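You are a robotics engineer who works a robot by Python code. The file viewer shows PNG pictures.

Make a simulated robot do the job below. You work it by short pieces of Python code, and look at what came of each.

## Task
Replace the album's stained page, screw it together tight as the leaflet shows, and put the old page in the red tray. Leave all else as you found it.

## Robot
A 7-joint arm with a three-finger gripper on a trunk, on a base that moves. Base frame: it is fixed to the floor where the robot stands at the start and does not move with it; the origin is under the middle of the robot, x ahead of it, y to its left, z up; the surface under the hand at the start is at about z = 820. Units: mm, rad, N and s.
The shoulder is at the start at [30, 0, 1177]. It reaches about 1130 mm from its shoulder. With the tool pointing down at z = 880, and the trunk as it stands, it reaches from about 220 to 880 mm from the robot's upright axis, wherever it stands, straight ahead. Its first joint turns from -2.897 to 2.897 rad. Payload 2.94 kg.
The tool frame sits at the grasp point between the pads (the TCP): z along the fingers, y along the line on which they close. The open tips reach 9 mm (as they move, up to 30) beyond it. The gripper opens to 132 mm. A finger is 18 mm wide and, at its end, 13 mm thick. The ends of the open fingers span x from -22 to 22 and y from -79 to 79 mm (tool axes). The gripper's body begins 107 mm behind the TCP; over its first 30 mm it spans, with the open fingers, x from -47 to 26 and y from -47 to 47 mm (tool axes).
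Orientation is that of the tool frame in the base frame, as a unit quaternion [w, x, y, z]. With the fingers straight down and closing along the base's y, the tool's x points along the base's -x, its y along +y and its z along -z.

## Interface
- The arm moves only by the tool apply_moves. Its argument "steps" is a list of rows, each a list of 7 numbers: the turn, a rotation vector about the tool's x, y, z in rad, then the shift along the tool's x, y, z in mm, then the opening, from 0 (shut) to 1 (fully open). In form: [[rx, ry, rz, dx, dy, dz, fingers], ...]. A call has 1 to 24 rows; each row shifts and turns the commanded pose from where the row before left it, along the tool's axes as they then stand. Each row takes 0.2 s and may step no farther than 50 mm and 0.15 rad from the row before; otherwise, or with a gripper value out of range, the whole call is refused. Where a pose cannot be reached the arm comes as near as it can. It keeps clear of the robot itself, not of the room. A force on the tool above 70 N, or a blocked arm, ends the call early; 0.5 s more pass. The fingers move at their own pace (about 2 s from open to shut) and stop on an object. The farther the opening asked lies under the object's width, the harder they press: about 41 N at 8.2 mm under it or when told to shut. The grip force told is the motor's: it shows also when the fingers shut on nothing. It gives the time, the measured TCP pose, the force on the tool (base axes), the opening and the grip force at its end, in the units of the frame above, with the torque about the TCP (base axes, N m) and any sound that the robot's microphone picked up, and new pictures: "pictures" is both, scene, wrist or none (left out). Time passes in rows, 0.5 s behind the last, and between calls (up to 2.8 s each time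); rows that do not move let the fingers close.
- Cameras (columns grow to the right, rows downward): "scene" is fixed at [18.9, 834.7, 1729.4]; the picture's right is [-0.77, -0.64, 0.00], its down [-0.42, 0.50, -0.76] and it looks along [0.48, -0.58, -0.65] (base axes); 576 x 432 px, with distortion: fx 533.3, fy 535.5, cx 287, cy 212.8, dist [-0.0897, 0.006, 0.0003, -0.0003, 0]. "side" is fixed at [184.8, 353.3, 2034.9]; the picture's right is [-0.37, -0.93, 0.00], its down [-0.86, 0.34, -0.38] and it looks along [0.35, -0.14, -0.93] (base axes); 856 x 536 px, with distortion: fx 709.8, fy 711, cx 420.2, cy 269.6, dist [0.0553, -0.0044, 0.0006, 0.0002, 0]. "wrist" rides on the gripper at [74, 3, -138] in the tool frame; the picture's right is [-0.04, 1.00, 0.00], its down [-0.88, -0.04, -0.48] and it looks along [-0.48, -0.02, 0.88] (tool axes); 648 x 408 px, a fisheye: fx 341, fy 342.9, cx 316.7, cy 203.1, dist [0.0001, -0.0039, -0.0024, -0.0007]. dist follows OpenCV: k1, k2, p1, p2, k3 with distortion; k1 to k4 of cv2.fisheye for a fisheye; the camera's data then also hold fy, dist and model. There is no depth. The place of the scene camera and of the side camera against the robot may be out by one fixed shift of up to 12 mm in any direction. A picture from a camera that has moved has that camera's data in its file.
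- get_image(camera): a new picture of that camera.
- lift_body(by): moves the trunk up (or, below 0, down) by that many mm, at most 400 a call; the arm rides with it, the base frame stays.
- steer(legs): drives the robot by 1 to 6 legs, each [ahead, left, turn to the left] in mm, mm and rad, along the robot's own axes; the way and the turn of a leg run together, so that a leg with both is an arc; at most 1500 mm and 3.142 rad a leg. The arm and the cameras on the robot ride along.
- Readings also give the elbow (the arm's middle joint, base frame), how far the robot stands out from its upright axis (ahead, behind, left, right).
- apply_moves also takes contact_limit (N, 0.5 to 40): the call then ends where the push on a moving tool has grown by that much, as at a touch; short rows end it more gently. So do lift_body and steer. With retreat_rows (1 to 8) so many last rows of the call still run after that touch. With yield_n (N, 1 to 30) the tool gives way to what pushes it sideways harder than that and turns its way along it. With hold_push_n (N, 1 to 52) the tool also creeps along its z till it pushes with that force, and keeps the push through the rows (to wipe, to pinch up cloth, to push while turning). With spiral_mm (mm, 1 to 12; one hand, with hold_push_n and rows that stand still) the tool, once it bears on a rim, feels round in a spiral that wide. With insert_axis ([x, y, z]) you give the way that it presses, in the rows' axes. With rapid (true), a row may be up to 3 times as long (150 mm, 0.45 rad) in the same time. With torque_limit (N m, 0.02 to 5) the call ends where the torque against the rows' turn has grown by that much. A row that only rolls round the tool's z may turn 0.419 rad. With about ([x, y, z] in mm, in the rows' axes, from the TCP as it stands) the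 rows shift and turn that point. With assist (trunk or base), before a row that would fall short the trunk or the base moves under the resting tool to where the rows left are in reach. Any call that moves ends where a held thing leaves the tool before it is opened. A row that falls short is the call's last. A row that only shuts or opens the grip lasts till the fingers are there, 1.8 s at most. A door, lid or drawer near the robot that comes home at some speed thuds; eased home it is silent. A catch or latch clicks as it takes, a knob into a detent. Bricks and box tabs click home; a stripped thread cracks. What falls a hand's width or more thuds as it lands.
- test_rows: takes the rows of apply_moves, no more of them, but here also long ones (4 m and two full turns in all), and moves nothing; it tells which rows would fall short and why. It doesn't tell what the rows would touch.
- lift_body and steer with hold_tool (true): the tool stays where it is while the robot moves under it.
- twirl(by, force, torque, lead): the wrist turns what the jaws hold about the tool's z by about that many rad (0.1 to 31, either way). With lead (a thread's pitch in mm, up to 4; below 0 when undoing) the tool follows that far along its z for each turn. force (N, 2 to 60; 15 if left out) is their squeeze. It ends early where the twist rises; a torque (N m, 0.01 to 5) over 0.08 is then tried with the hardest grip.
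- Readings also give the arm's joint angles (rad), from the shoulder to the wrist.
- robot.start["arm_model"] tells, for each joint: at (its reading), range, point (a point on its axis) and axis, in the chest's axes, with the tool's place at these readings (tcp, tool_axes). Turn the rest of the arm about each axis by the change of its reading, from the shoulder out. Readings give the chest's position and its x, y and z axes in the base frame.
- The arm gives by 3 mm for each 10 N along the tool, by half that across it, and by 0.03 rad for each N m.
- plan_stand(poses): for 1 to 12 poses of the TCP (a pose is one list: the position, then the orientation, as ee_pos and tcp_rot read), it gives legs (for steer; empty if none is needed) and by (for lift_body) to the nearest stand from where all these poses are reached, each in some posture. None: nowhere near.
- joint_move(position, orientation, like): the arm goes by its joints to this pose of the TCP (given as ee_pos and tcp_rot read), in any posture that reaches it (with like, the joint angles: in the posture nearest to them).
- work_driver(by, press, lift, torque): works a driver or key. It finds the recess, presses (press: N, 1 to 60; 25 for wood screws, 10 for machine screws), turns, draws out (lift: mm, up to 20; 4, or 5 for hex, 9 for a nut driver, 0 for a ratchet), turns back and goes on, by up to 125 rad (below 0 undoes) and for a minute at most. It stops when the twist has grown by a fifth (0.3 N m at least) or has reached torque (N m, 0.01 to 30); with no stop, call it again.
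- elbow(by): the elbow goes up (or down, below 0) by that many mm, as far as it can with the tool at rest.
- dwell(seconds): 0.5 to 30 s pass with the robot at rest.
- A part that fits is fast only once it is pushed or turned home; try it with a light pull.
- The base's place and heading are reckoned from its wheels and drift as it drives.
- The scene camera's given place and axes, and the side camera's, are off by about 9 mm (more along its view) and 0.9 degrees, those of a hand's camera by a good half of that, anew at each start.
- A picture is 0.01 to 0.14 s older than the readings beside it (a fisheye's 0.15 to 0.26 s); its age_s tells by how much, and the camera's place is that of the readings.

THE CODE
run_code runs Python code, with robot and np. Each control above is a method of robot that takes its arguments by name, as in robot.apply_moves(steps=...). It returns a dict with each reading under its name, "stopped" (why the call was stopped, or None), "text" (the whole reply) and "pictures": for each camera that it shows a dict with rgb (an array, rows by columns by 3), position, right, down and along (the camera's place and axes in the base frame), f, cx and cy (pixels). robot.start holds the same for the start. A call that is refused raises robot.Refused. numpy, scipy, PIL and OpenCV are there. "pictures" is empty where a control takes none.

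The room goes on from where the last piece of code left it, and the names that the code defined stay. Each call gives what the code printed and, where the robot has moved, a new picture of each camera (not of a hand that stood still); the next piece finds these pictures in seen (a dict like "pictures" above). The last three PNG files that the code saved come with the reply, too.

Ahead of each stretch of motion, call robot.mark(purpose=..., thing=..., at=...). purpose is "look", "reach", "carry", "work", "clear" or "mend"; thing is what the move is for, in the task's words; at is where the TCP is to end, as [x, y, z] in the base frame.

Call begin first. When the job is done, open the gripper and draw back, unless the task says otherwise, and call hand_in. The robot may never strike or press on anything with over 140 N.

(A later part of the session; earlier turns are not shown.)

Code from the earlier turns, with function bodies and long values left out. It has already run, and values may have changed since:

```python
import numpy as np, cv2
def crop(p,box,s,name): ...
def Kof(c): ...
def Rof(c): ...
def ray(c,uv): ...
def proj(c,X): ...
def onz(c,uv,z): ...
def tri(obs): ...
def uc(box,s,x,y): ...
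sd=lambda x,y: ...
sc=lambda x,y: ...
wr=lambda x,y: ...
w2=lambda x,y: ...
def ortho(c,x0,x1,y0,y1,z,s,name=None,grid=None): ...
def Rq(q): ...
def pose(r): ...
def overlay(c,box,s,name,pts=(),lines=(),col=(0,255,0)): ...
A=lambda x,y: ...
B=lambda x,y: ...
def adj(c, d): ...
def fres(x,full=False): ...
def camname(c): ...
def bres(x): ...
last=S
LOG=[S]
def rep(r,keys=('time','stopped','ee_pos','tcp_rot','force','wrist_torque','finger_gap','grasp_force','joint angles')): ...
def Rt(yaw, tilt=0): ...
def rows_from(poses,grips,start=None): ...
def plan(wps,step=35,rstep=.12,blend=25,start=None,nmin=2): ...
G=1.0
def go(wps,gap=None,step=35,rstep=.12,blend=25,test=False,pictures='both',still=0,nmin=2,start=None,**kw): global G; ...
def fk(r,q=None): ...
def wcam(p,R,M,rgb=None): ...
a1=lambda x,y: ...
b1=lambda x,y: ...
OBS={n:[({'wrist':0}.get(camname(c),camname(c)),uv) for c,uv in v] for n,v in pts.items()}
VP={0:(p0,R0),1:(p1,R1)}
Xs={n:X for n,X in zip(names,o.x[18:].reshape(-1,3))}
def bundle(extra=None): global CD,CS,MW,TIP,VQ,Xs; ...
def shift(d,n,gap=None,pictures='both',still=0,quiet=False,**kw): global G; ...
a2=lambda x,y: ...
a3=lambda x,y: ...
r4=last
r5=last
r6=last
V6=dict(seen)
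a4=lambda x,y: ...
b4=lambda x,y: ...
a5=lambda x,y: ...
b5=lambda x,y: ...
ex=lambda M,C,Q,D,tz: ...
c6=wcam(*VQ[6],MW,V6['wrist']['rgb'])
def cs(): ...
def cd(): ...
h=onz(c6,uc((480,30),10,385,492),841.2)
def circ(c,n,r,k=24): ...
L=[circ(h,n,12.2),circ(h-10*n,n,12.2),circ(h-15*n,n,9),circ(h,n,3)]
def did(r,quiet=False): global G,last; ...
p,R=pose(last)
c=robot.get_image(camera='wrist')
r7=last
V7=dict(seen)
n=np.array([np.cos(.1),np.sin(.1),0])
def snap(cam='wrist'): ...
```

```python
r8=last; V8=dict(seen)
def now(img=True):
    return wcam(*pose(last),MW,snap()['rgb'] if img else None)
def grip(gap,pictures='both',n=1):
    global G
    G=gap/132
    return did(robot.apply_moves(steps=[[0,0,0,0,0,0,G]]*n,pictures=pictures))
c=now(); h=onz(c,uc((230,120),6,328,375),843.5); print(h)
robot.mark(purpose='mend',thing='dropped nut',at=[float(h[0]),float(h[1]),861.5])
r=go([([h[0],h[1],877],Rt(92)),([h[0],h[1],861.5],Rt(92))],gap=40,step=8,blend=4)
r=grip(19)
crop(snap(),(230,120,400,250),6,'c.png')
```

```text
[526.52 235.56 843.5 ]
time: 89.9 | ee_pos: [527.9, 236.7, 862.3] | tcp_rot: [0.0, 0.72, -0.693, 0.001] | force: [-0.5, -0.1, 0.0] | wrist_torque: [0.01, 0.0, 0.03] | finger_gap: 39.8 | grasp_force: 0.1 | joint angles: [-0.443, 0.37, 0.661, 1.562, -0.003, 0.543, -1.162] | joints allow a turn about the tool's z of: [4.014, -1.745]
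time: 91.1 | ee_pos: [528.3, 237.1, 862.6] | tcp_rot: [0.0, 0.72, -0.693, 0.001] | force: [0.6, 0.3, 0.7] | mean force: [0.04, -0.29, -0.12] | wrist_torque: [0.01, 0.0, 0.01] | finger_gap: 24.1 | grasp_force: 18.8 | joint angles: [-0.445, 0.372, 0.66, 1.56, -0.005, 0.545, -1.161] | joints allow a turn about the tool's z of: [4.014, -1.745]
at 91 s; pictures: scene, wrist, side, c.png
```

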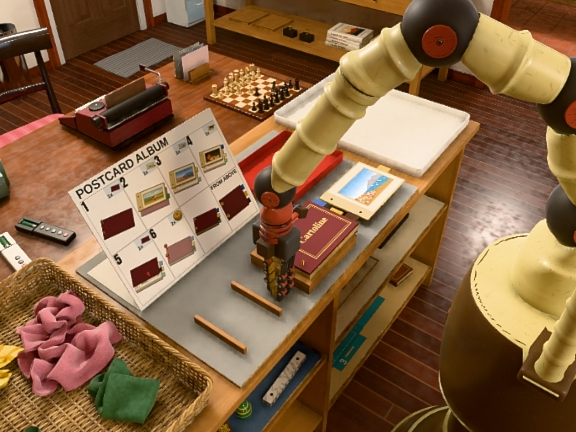

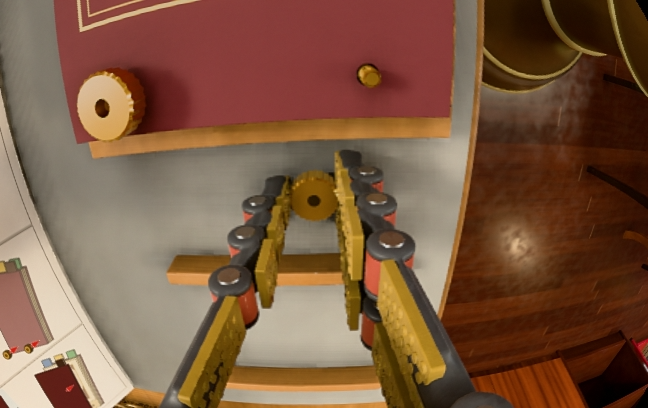

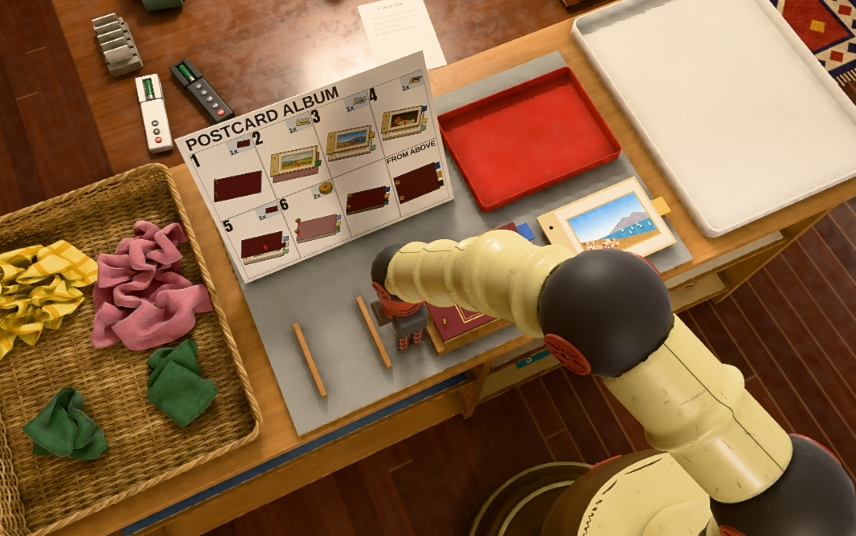

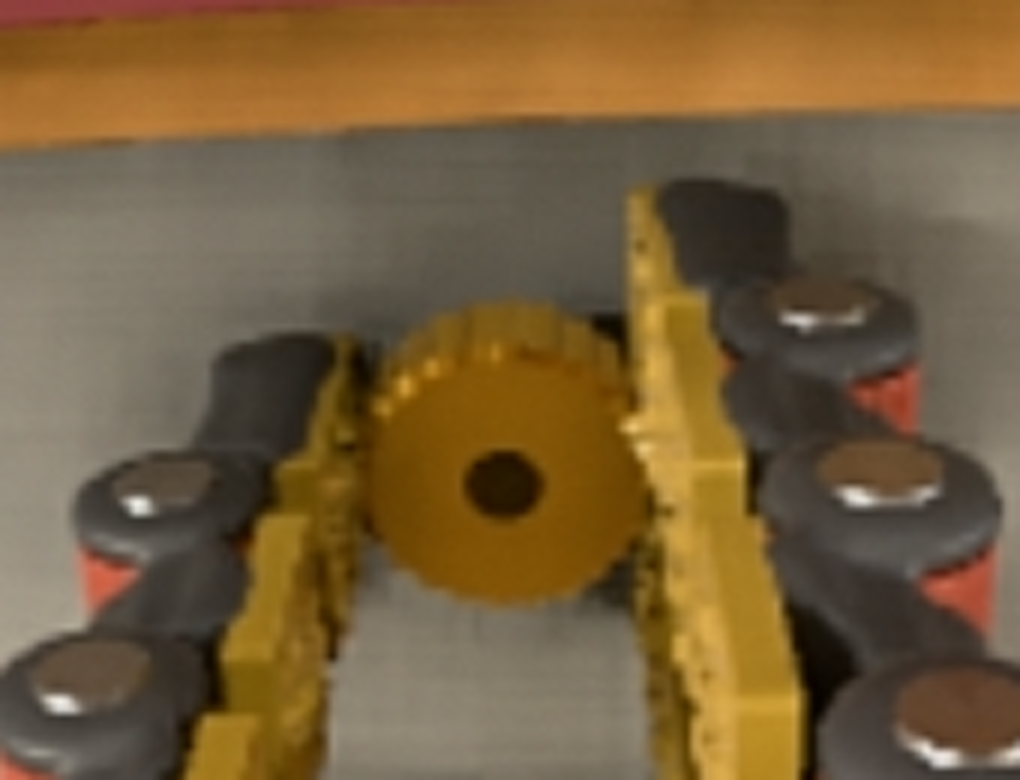

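```python
r9=last; V9=dict(seen)
robot.mark(purpose='carry',thing='near nut of the album',at=[665,305,862])
p,R=pose(last)
r=go([(p+[0,0,40],R),([665,305,902],Rt(88)),([665,305,867],Rt(88))],blend=18,step=30)
r=shift([0,0,-10],10,contact_limit=2.5)
```

```text
time: 93.5 | ee_pos: [664.2, 305.8, 866.2] | tcp_rot: [0.0, -0.694, 0.72, 0.0] | force: [-0.3, 0.1, -0.4] | wrist_torque: [0.03, 0.01, 0.0] | finger_gap: 24.1 | grasp_force: 18.3 | joint angles: [-0.449, 0.707, 0.473, 1.148, 0.002, 0.806, -1.087] | joints allow a turn about the tool's z of: [4.014, -1.92]
time: 95.2 | ee_pos: [662.2, 304.7, 861.9] | tcp_rot: [0.0, -0.694, 0.72, 0.0] | force: [0.0, 1.0, 0.9] | wrist_torque: [0.04, -0.02, 0.02] | finger_gap: 24.1 | grasp_force: 18.3 | joint angles: [-0.447, 0.71, 0.475, 1.15, 0.002, 0.799, -1.089] | joints allow a turn about the tool's z of: [4.014, -1.92] | stopped in row 6: the force on the tool changed by as much as was asked; the commanded pose now lies on the row's line, as far along as the tool got
at 95 s; pictures: scene, wrist, side
```

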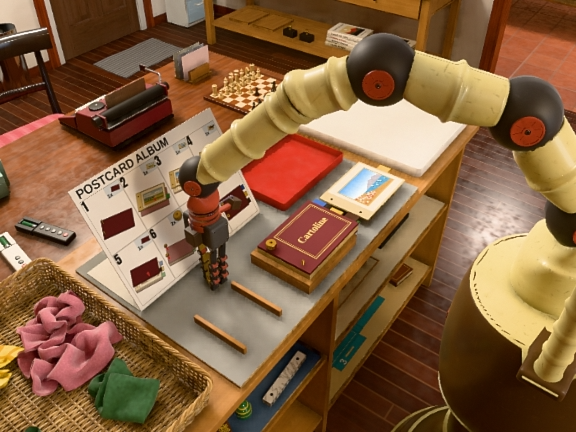

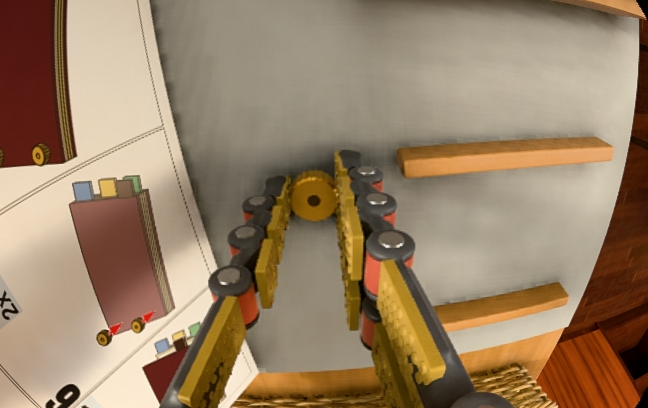

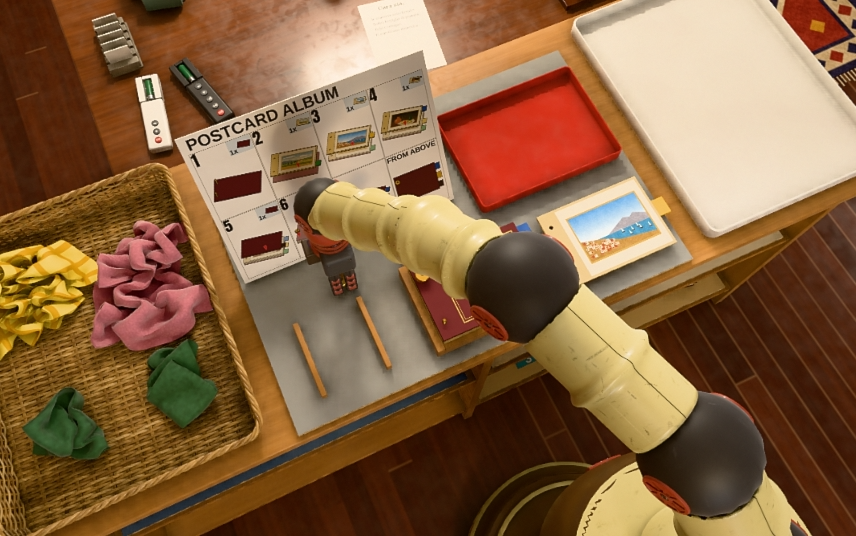

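```python
r10=last; V10=dict(seen)
robot.mark(purpose='clear',thing='near nut of the album',at=[663,305,900])
r=grip(38,pictures='none')
robot.mark(purpose='reach',thing='far nut of the album',at=[598.6,174.2,917])
p,R=pose(last)
r=go([(p+[0,0,45],R),([620,215,955],Rt(30)),([598.6,174.2,950],Rt(5)),([598.6,174.2,918.5],Rt(5))],blend=15,step=30,rstep=.14)
c=now(); crop(c,(230,120,400,250),6,'c.png')
```

```text
time: 96.0 | ee_pos: [662.5, 305.0, 861.8] | tcp_rot: [0.0, -0.694, 0.72, 0.001] | force: [-0.2, 0.6, 0.1] | mean force: [0.04, 0.3, 0.11] | wrist_torque: [0.01, -0.03, 0.02] | finger_gap: 38.0 | grasp_force: 0.0 | joint angles: [-0.449, 0.714, 0.473, 1.147, 0.0, 0.803, -1.087] | joints allow a turn about the tool's z of: [4.014, -1.92]
time: 99.5 | ee_pos: [598.0, 173.5, 918.0] | tcp_rot: [0.002, -0.046, 0.999, 0.001] | force: [0.7, 0.3, 0.3] | wrist_torque: [0.01, 0.0, 0.0] | finger_gap: 38.0 | grasp_force: 0.1 | joint angles: [-0.295, 0.375, 0.585, 1.484, 0.002, 0.688, 0.202] | joints allow a turn about the tool's z of: [2.793, -3.142]
at 99 s; pictures: scene, wrist, side, c.png
```

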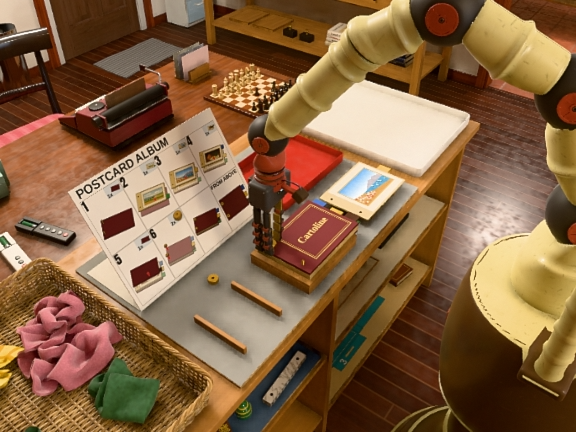

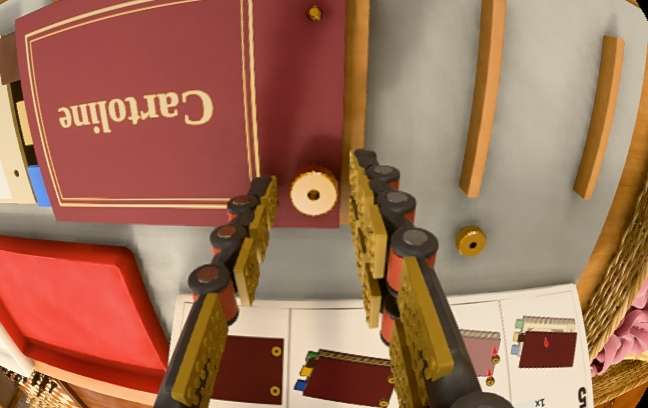

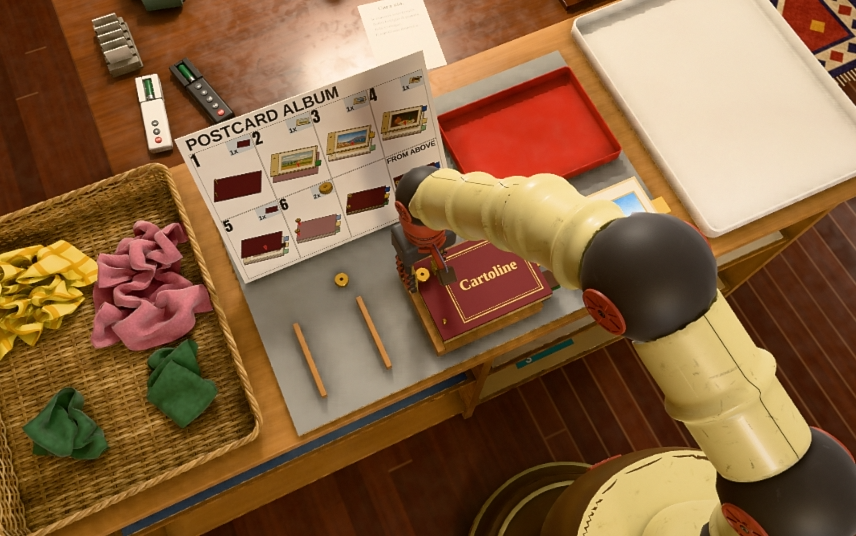

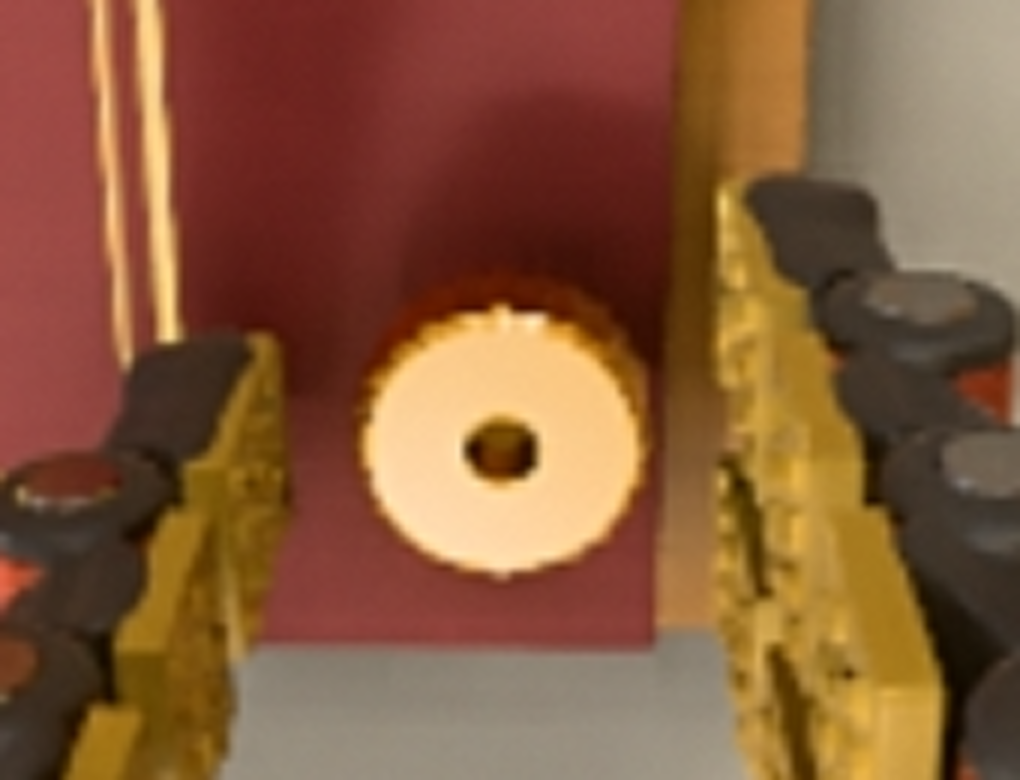

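```python
r11=last; V11=dict(seen); V11['wrist']=snap()
p,R=pose(last); h=onz(c,uc((230,120),6,501,450),897.6); print(h,(h-p)@R)
d=h-p-R@np.array([0,0.3,((h-p)@R)[2]]); d[2]=-1.2; print(d)
robot.mark(purpose='work',thing='far nut of the album',at=[float(h[0]),float(h[1]),924])
r=shift(d,1,pictures='none')
r=did(robot.twirl(by=-31,force=25,torque=1.0,lead=-1.0))
c=now(); crop(c,(230,120,400,250),6,'c.png')
```

```text
[596.04 173.59 897.6 ] [ 2.02  0.23 20.39]
[-2.01 -0.26 -1.2 ]
time: 99.9 | ee_pos: [598.6, 173.9, 917.4] | tcp_rot: [0.002, -0.046, 0.999, 0.001] | force: [-1.0, -0.2, 0.8] | wrist_torque: [-0.02, 0.02, 0.01] | finger_gap: 38.0 | grasp_force: 0.0 | joint angles: [-0.295, 0.374, 0.585, 1.485, 0.002, 0.686, 0.201] | joints allow a turn about the tool's z of: [2.793, -3.142]
time: 158.8 | ee_pos: [599.0, 174.5, 923.4] | tcp_rot: [-0.001, 0.992, -0.128, 0.001] | force: [0.8, 0.0, -0.3] | mean force: [0.61, 0.03, -1.72] | wrist_torque: [0.02, 0.02, 0.02] | finger_gap: 35.7 | grasp_force: 0.1 | joint angles: [-0.297, 0.37, 0.583, 1.478, 0.003, 0.705, -2.594] | fingers rolled: -24.784 | strokes: 9
at 159 s; pictures: scene, wrist, side, c.png
```

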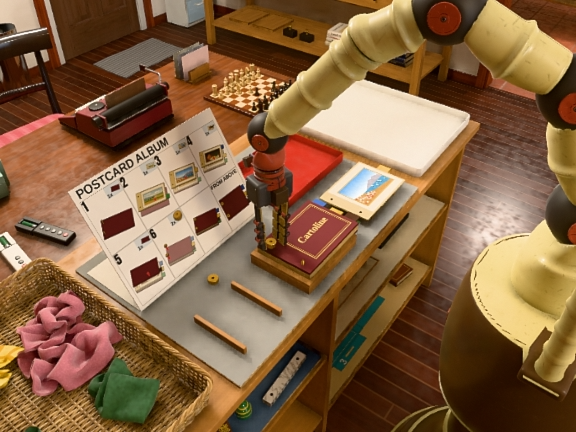

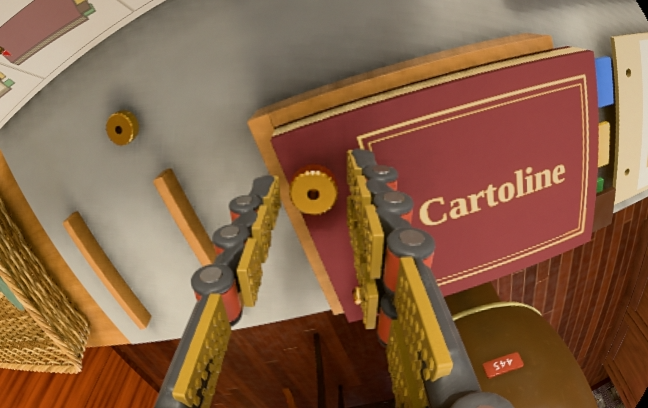

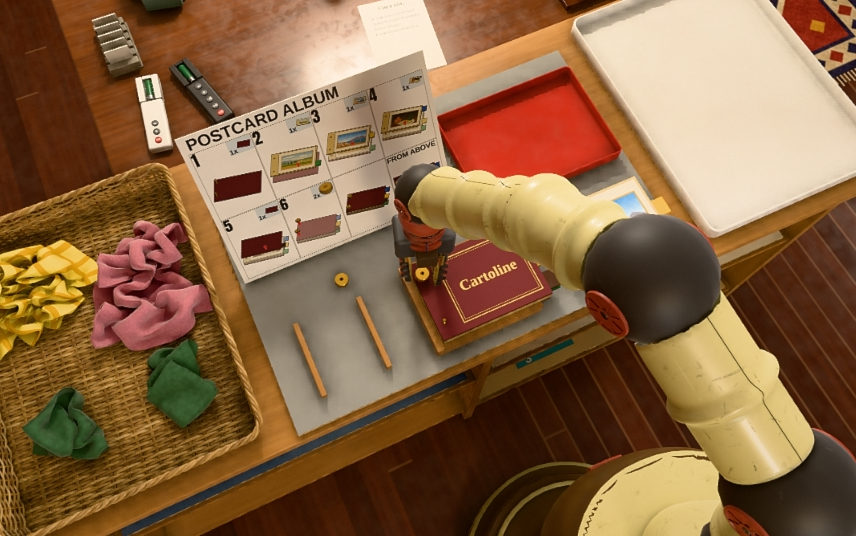

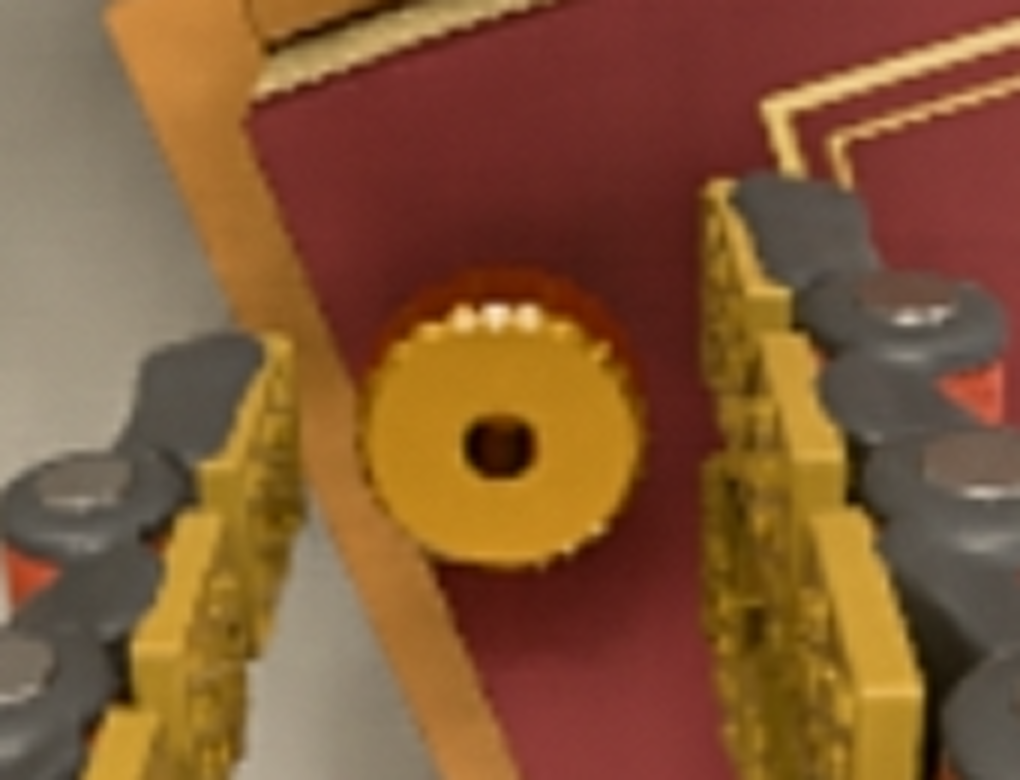

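```python
r12=last; V12=dict(seen); V12['wrist']=snap()
r=did(robot.twirl(by=-12,force=20,torque=0.6,lead=-1.0))
c=now(); crop(c,(230,120,400,250),6,'c.png'); print(G)
```

```text
time: 170.4 | ee_pos: [597.7, 173.8, 928.5] | tcp_rot: [0.0, 0.992, -0.126, -0.001] | force: [1.4, 0.4, -0.3] | wrist_torque: [0.02, -0.04, 0.0] | finger_gap: 23.6 | grasp_force: 40.7 | joint angles: [-0.297, 0.363, 0.579, 1.48, 0.002, 0.716, -2.594] | fingers rolled: -3.142 | strokes: 2 | stopped: it has come off its thread and is still held
0.0
at 170 s; pictures: scene, wrist, side, c.png
```

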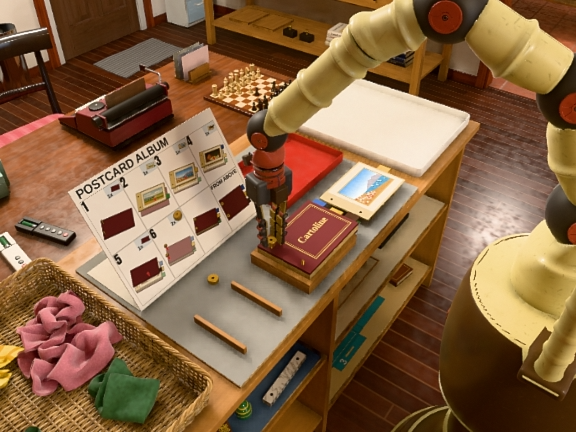

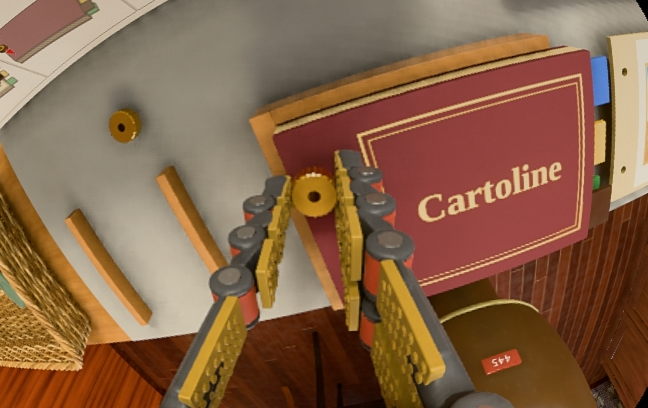

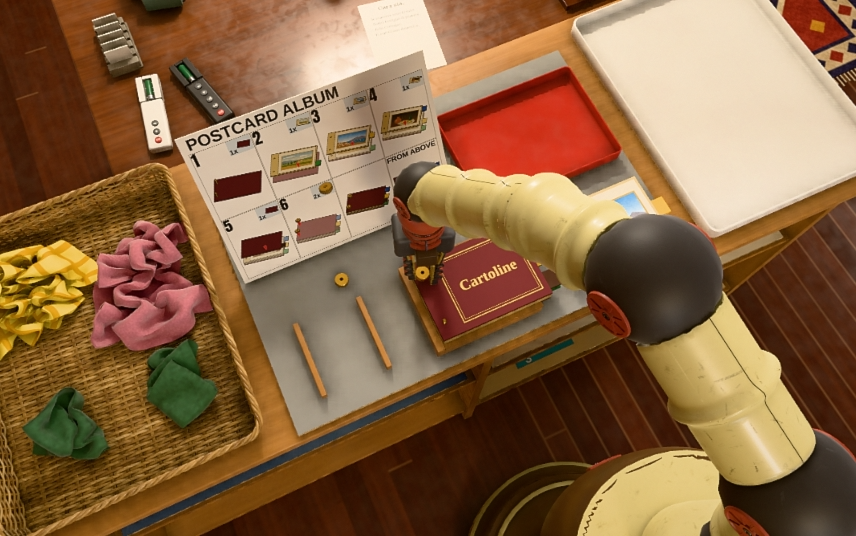

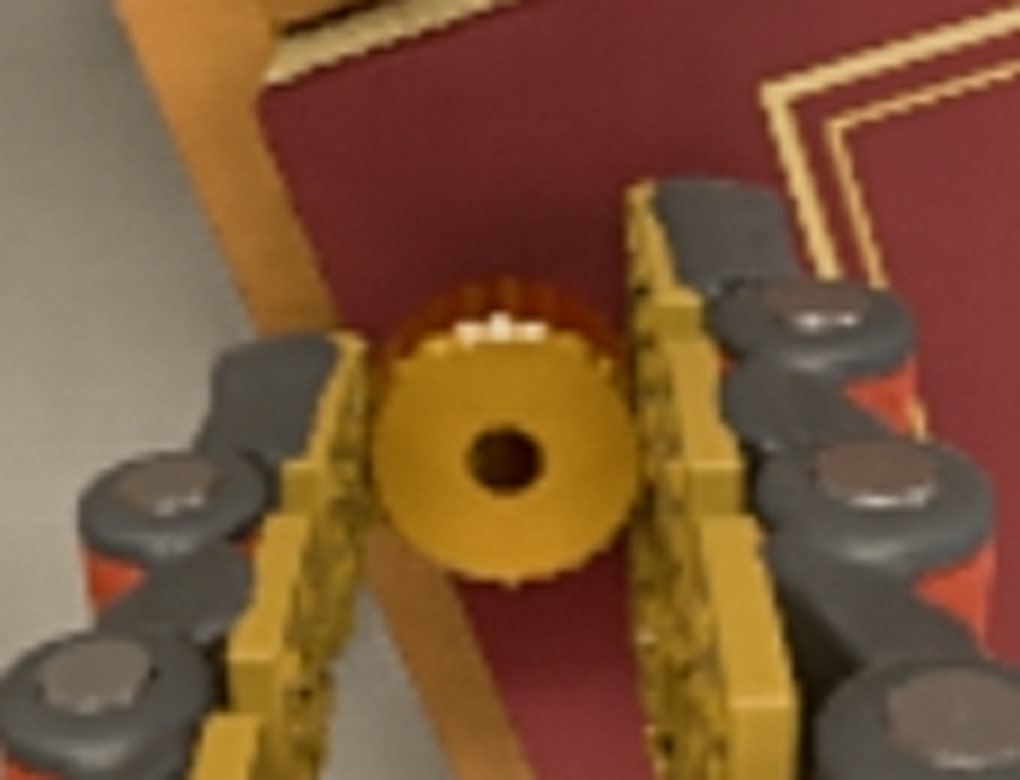

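```python
r13=last; V13=dict(seen)
robot.mark(purpose='carry',thing='far nut of the album',at=[667,250,866])
p,R=pose(last)
r=go([(p+[0,0,34],R),([667,250,935],Rt(88)),([667,250,871],Rt(88))],gap=0,blend=15,step=28,rstep=.14)
r=shift([0,0,-11],11,contact_limit=2.5)
```

```text
time: 174.1 | ee_pos: [668.5, 250.0, 870.8] | tcp_rot: [0.001, -0.696, 0.718, 0.001] | force: [0.6, 0.1, -0.3] | wrist_torque: [0.01, 0.01, -0.02] | finger_gap: 23.6 | grasp_force: 41.1 | joint angles: [-0.372, 0.651, 0.504, 1.204, 0.003, 0.775, -1.171] | joints allow a turn about the tool's z of: [4.014, -1.745]
time: 176.0 | ee_pos: [667.0, 250.7, 865.6] | tcp_rot: [0.001, -0.696, 0.718, 0.001] | force: [0.5, -0.2, 0.0] | wrist_torque: [0.02, 0.02, 0.04] | finger_gap: 23.6 | grasp_force: 40.2 | joint angles: [-0.372, 0.658, 0.504, 1.199, 0.003, 0.773, -1.169] | joints allow a turn about the tool's z of: [4.014, -1.745] | stopped in row 7: the force on the tool changed by as much as was asked; the commanded pose now lies on the row's line, as far along as the tool got
at 176 s; pictures: scene, wrist, side
```

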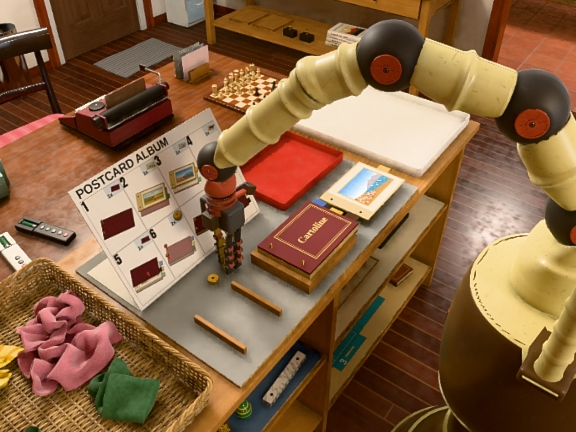

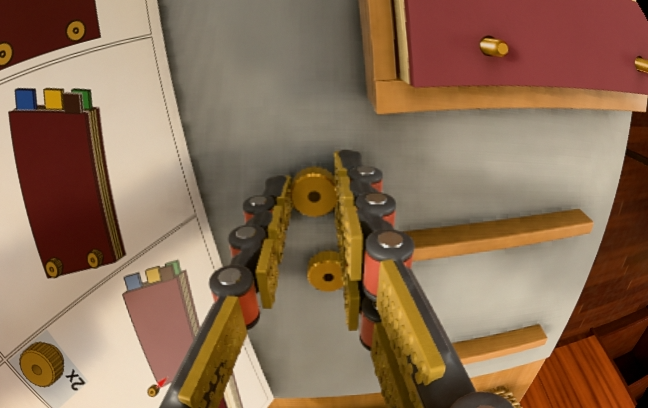

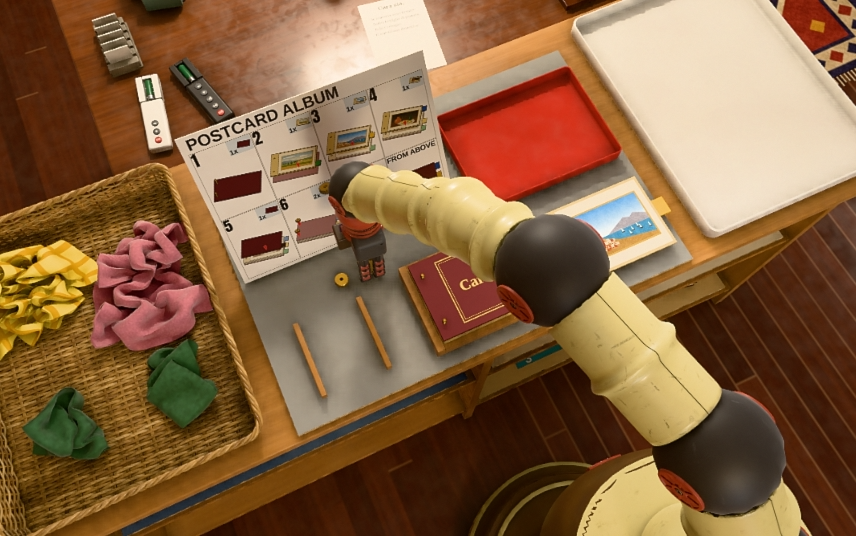

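```python
r14=last; V14=dict(seen); V14['wrist']=snap()
crop(V14['wrist'],(350,0,648,130),4,'a.png'); crop(V12['wrist'],(518,20,648,260),5,'b.png'); crop(V11['wrist'],(0,0,130,240),5,'c.png')
```

```text
at 176 s; pictures: a.png, b.png, c.png
```

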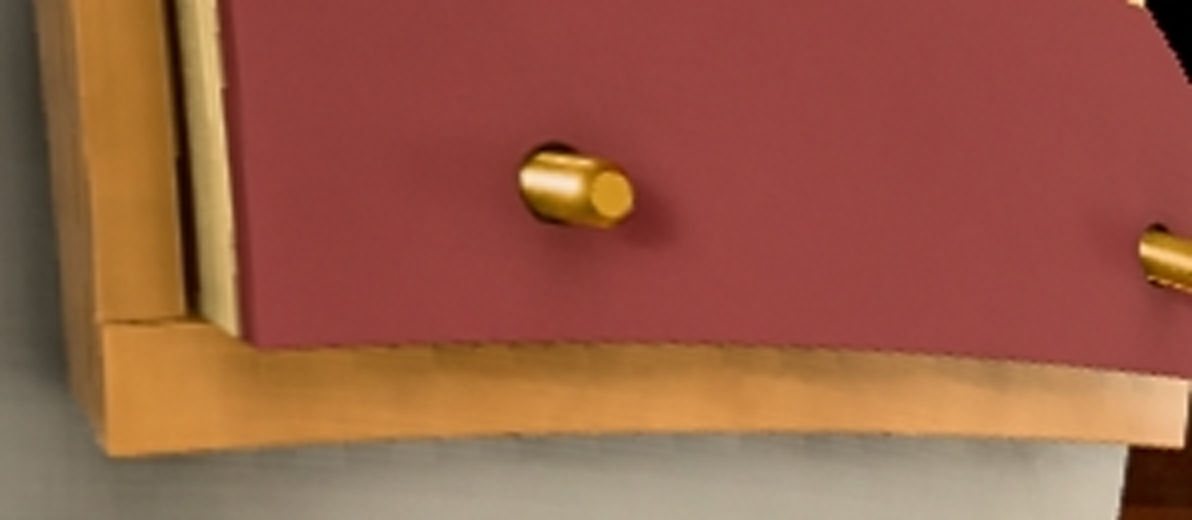

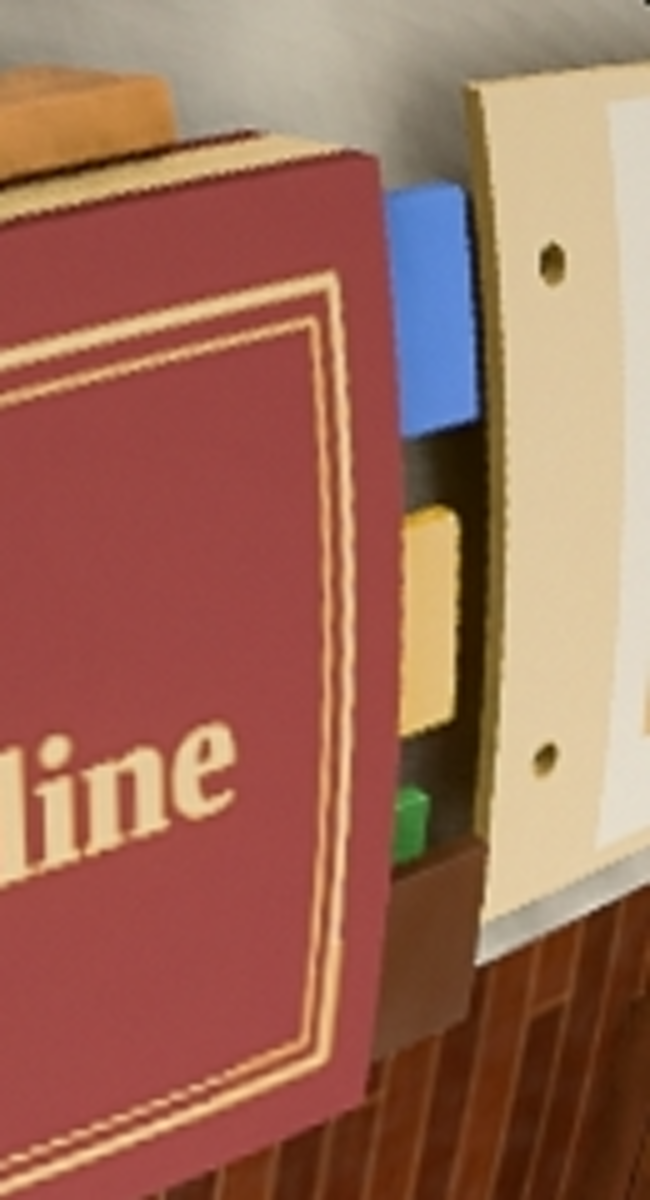

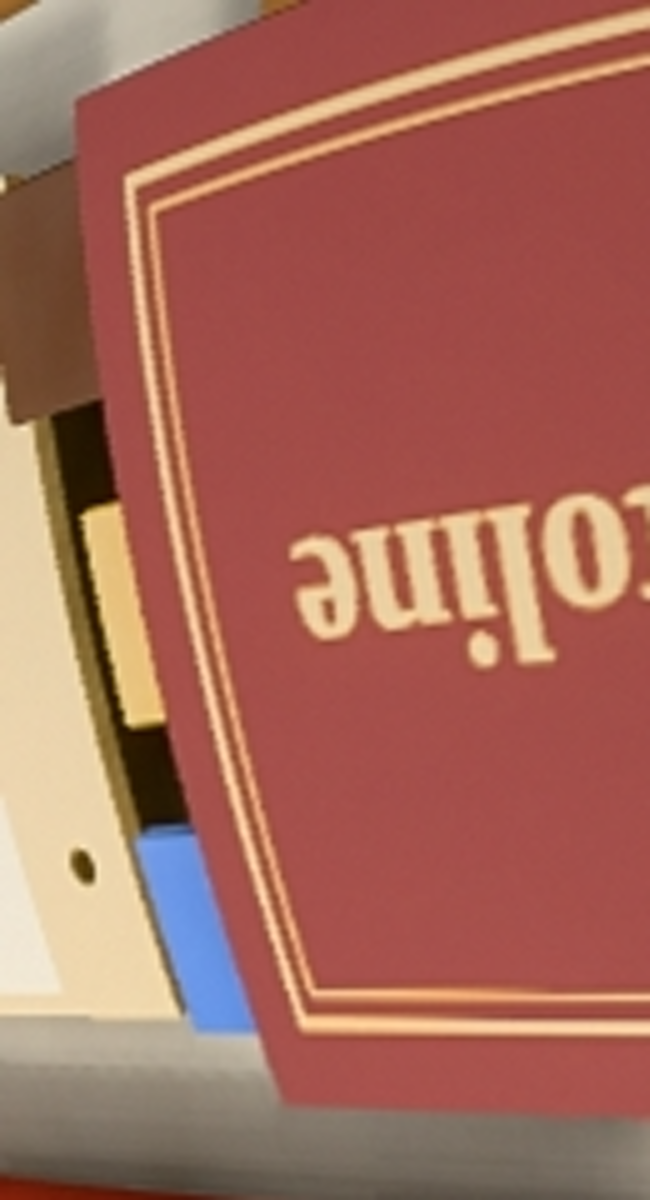

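```python
crop(V14['scene'],(300,150,420,250),10,'a.png'); crop(V12['wrist'],(230,90,390,340),4,'b.png'); crop(V11['wrist'],(230,0,640,260),3,'c.png')
```

```text
at 176 s; pictures: a.png, b.png, c.png
```

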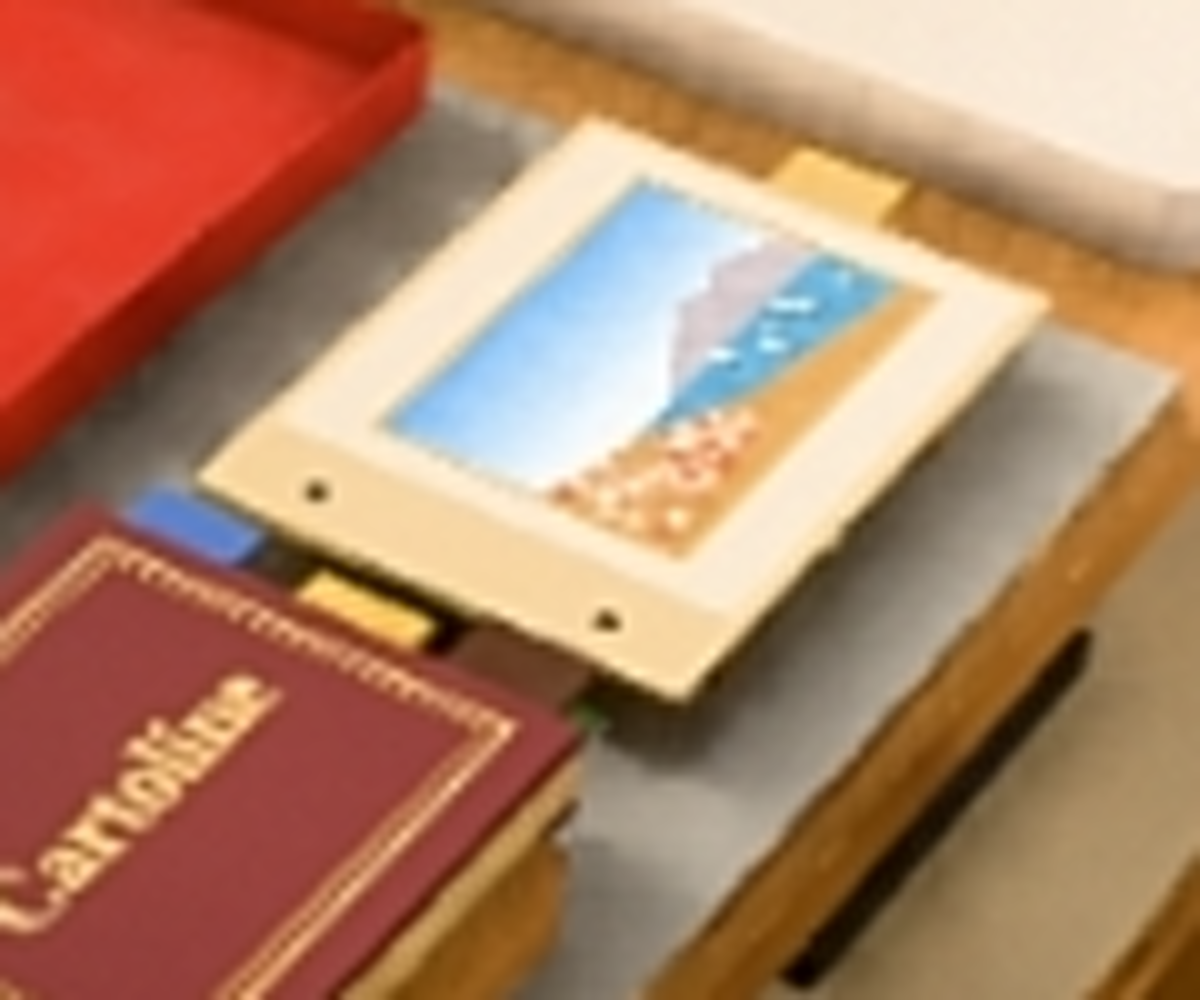

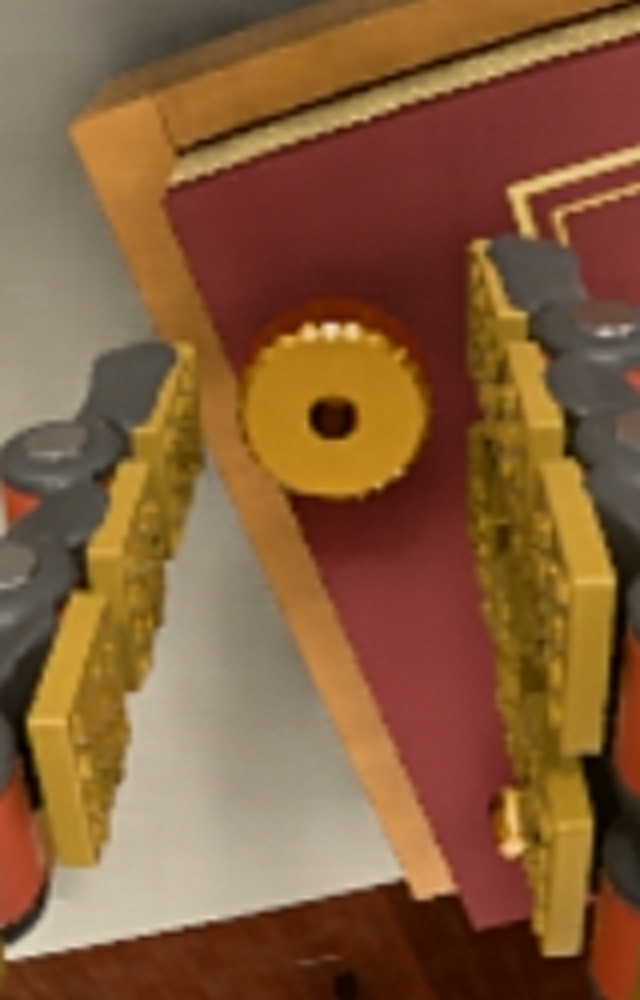

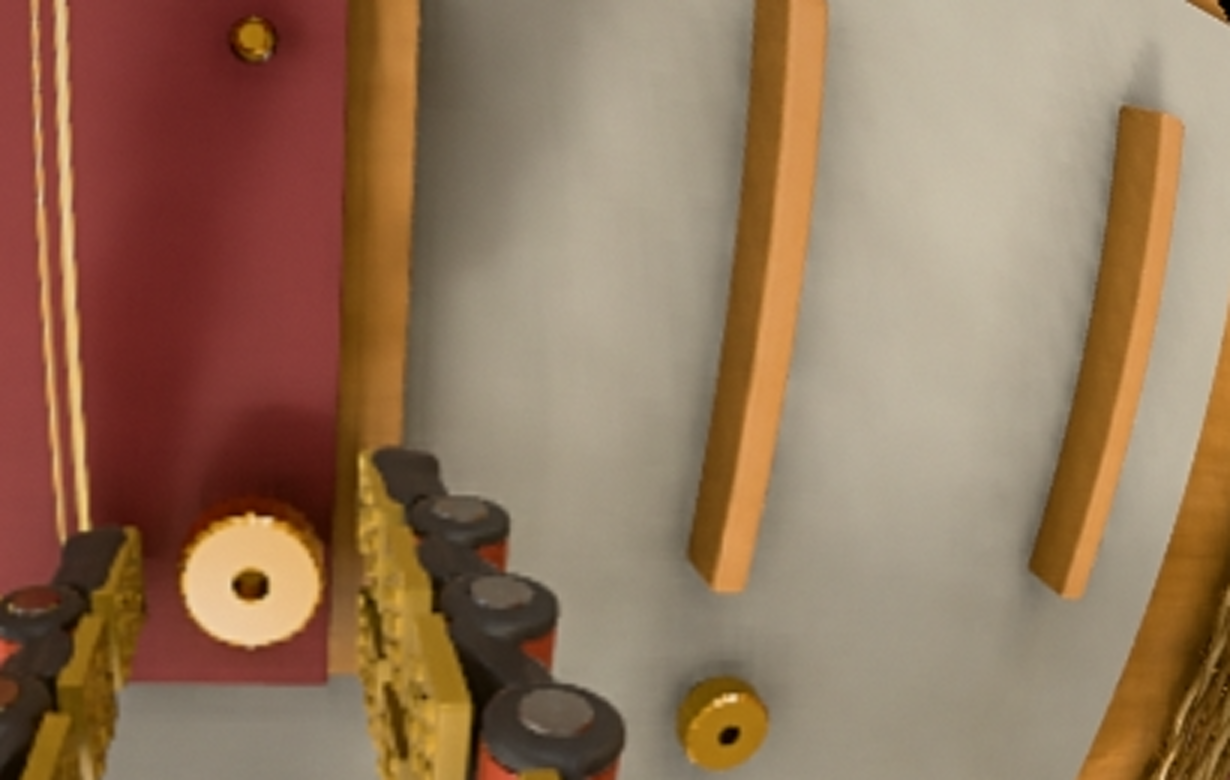

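```python
a14=lambda x,y:uc((350,0),4,x,y); b12=lambda x,y:uc((518,20),5,x,y); c11=lambda x,y:uc((0,0),5,x,y)
s14=lambda x,y:uc((300,150),10,x,y); d12=lambda x,y:uc((230,90),4,x,y); e11=lambda x,y:uc((230,0),3,x,y)
VP[7]=pose(r7);VP[11]=pose(r11);VP[12]=pose(r12);VP[14]=pose(r14)
def add(n,*o_): OBS.setdefault(n,[]).extend(o_)
add('cov far-spine',(14,a14(259,351)),(12,d12(163,203)),(11,e11(327,685)),(7,(105,107.3)))
add('cov near-spine',(12,d12(476,932)),(7,(456.6,103.8)))
add('cov far-tab',(12,b12(380,157)),(11,c11(282,1105)))
add('cov near-tab',(12,b12(364,1103)),(11,c11(74,102)))
add('frame far tab',(12,b12(338,269)),(11,c11(301,1032)))
add('frame near tab',(12,b12(328,1064)),(11,c11(123,177)))
add('frame far sp',(12,d12(505,188)))
add('tab cov far',(12,b12(489,843)),(11,c11(12,428)))
add('tab cov near',(12,b12(468,1023)))
add('blue far',(12,b12(464,187)),(11,c11(194,1033)))
add('blue near',(12,b12(479,421)),(11,c11(137,839)),('scene',s14(265,538)))
add('yel far',(12,b12(460,513)),(11,c11(127,729)),(0,wr(134,564)[1]))
add('yel near',(12,b12(455,721)),(11,c11(81,517)),(0,wr(110,432)[1]))
add('new hole near',(12,b12(545,759))); add('new hole far',(12,b12(552,263)),(11,c11(83,866)))
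add('new corner near',(12,b12(484,928))); add('new corner far',(12,b12(481,85)),('scene',s14(195,479)))
add('new tab far',('scene',s14(807,146))  ,('side',(661,196.5))); add('new tab near',('scene',s14(914,183)),('side',(670,211)),(0,w2(117,402)[1]))
add('nutFar',(11,uc((230,120),6,501,450)),(7,(142,72)))
add('postNear',(7,uc((350,30),12,534,412)),(11,e11(254,37)),('scene',uc((240,225),12,755,424)),('side',uc((370,290),10,744,298)))
add('postFar',(14,a14(611,194)),('scene',(271,243.6)))
add('block near top',(14,a14(1183,446)),(12,d12(415,900)),(7,(455,124.2)))
add('block far top',(14,a14(108,457)),(12,d12(69,129)),(7,(115.6,125.3)),('scene',uc((240,225),12,124,347)))
bundle(ex)
c=wcam(*VQ[14],MW)
e=Xs['cov far-spine']; e2=Xs['cov far-tab']; 
nrm=np.cross(e2-e,[0,0,1]); nrm/=np.linalg.norm(nrm)
for x in (252,236,194):
    d=ray(c,a14(x,250)); print(x,c['position']+d*((e-c['position'])@nrm)/(d@nrm))
```

```text
rms 0.8808631548921353 mount [  79.28    6.41 -133.17] [-0.54 -0.38  0.12] fing [-24.57 -31.58 -50.65 -57.5  -76.65   8.73   8.57   8.49  12.87   0.42   1.49   2.09   8.81  30.09  30.23]
[[ 0.59 -0.66  0.79  5.5   1.19  1.41]
 [-0.78  0.47 -1.54 -6.17 -0.82  0.26]
 [ 0.49  1.12 -0.75 -1.01  2.24  0.93]
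 [-0.03 -0.39 -1.01  1.6   0.35  1.58]
 [ 1.21 -0.17  0.86  2.16 -1.35  0.04]
 [-1.22  0.29 -0.22  1.57 -4.62 -1.16]
 [-1.93 -1.65 -1.45  1.2  -0.48 -0.73]
 [ 1.02  0.98  0.64  1.92  0.1   0.53]
 [ 1.05  0.55  1.81 -1.56 -1.12 -2.76]
 [-1.03 -0.2   0.73  2.14 -0.27  1.98]
 [ 0.53 -0.46 -0.28  0.52  0.59 -2.32]]
nutNear [509.23 169.6  897.14] [0.4, 0.3, 0.4, 0.3, 0.1, 0.2, 0.3]
nutFar [598.49 174.28 896.88] [0.5, 0.2, 0.4, 0.2, 0.3, 0.4, 0.8, 0.3, 0.6]
cov near-tab [489.27 -25.28 882.  ] [0.4, 0.9, 0.9, 0.0, 0.2, 0.6, 0.1]
cov far-tab [637.68 -18.37 882.08] [0.4, 0.5, 0.5, 0.1, 0.2]
cov near-spine [479.2  183.14 881.96] [0.6, 0.4, 0.3, 0.6, 0.1, 0.3, 0.2]
cov far-spine [627.2  190.26 882.07] [0.2, 0.9, 0.2, 0.5, 0.4, 0.2, 0.5, 0.3, 0.3]
new hole near [522.99 -91.3  853.87] [0.3, 0.4, 0.4, 0.2, 0.2]
new corner near [491.95 -78.1  854.02] [0.3, 0.8, 0.7, 0.9]
new corner near tab [ 502.6  -284.76  853.93] [0.4, 0.1]
block near top [468.07 197.06 859.47] [1.0, 0.5, 0.9, 0.3, 0.3, 0.4]
rail1 near [479.58 281.46 845.85] [0.2, 0.8, 1.5, 1.4, 0.5, 0.2]
rail2 near [474.17 400.09 845.81] [0.6, 0.4, 1.1, 0.7, 0.7, 0.8, 2.3, 0.6, 0.5]
rail1 far [617.5  287.06 845.73] [0.6, 0.3, 2.4, 0.7, 0.3]
rail2 far [611.35 407.83 845.89] [0.6, 0.3, 0.1, 0.2, 0.9, 0.5, 0.3, 0.8]
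tab cov far [531.66 -47.43 881.2 ] [0.1, 0.4, 1.4, 0.1, 0.3, 0.2]
tab cov near [498.58 -48.58 882.03] [0.1, 0.4, 0.3, 0.4, 0.6]
mat near right [ 469.02 -308.27  827.51] [1.2, 0.3]
blue far [630.95 -42.66 874.93] [0.1, 0.7, 0.4, 0.1, 0.2]
frame near tab [502.13 -14.14 882.62] [0.7, 0.3, 0.8, 0.5, 0.2, 0.2, 0.3]
frame far tab [624.35  -8.43 882.28] [0.1, 0.2, 0.5, 0.3, 0.2]
frame near sp [494.7  138.99 882.38] [0.5, 0.4, 0.2, 0.3, 0.3, 0.4]
frame far sp [616.26 145.26 882.13] [0.4, 0.5, 0.2, 0.2, 0.2]
mat near left [430.61 461.7  827.48] [0.6, 0.5, 0.3, 2.2, 0.5]
new hole far [612.14 -86.81 853.91] [0.5, 0.1, 0.3, 0.4]
new corner far tab [ 650.35 -279.95  853.88] [1.7, 0.6]
blue near [597.51 -43.19 875.21] [0.5, 0.3, 0.6]
yel far [581.82 -45.12 869.98] [0.2, 0.2, 0.4]
yel near [547.95 -46.77 870.07] [0.4, 0.5, 0.3]
new corner far [641.66 -71.07 853.89] [0.1, 0.3]
new tab far [ 594.67 -304.86  853.93] [0.1, 0.1]
new tab near [ 561.19 -306.13  853.95] [0.7, 0.5, 0.2]
postNear [509.31 170.14 892.49] [0.1, 0.1, 0.2, 0.1]
postFar [598.34 174.35 891.64] [0.0, 0.3]
block far top [637.28 204.93 860.16] [0.1, 0.4, 0.4, 0.3]
252 [627.64 181.47 881.6 ]
236 [627.61 182.   875.85]
194 [627.53 183.66 857.89]
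at 176 s; pictures: none, as the robot has not moved
```

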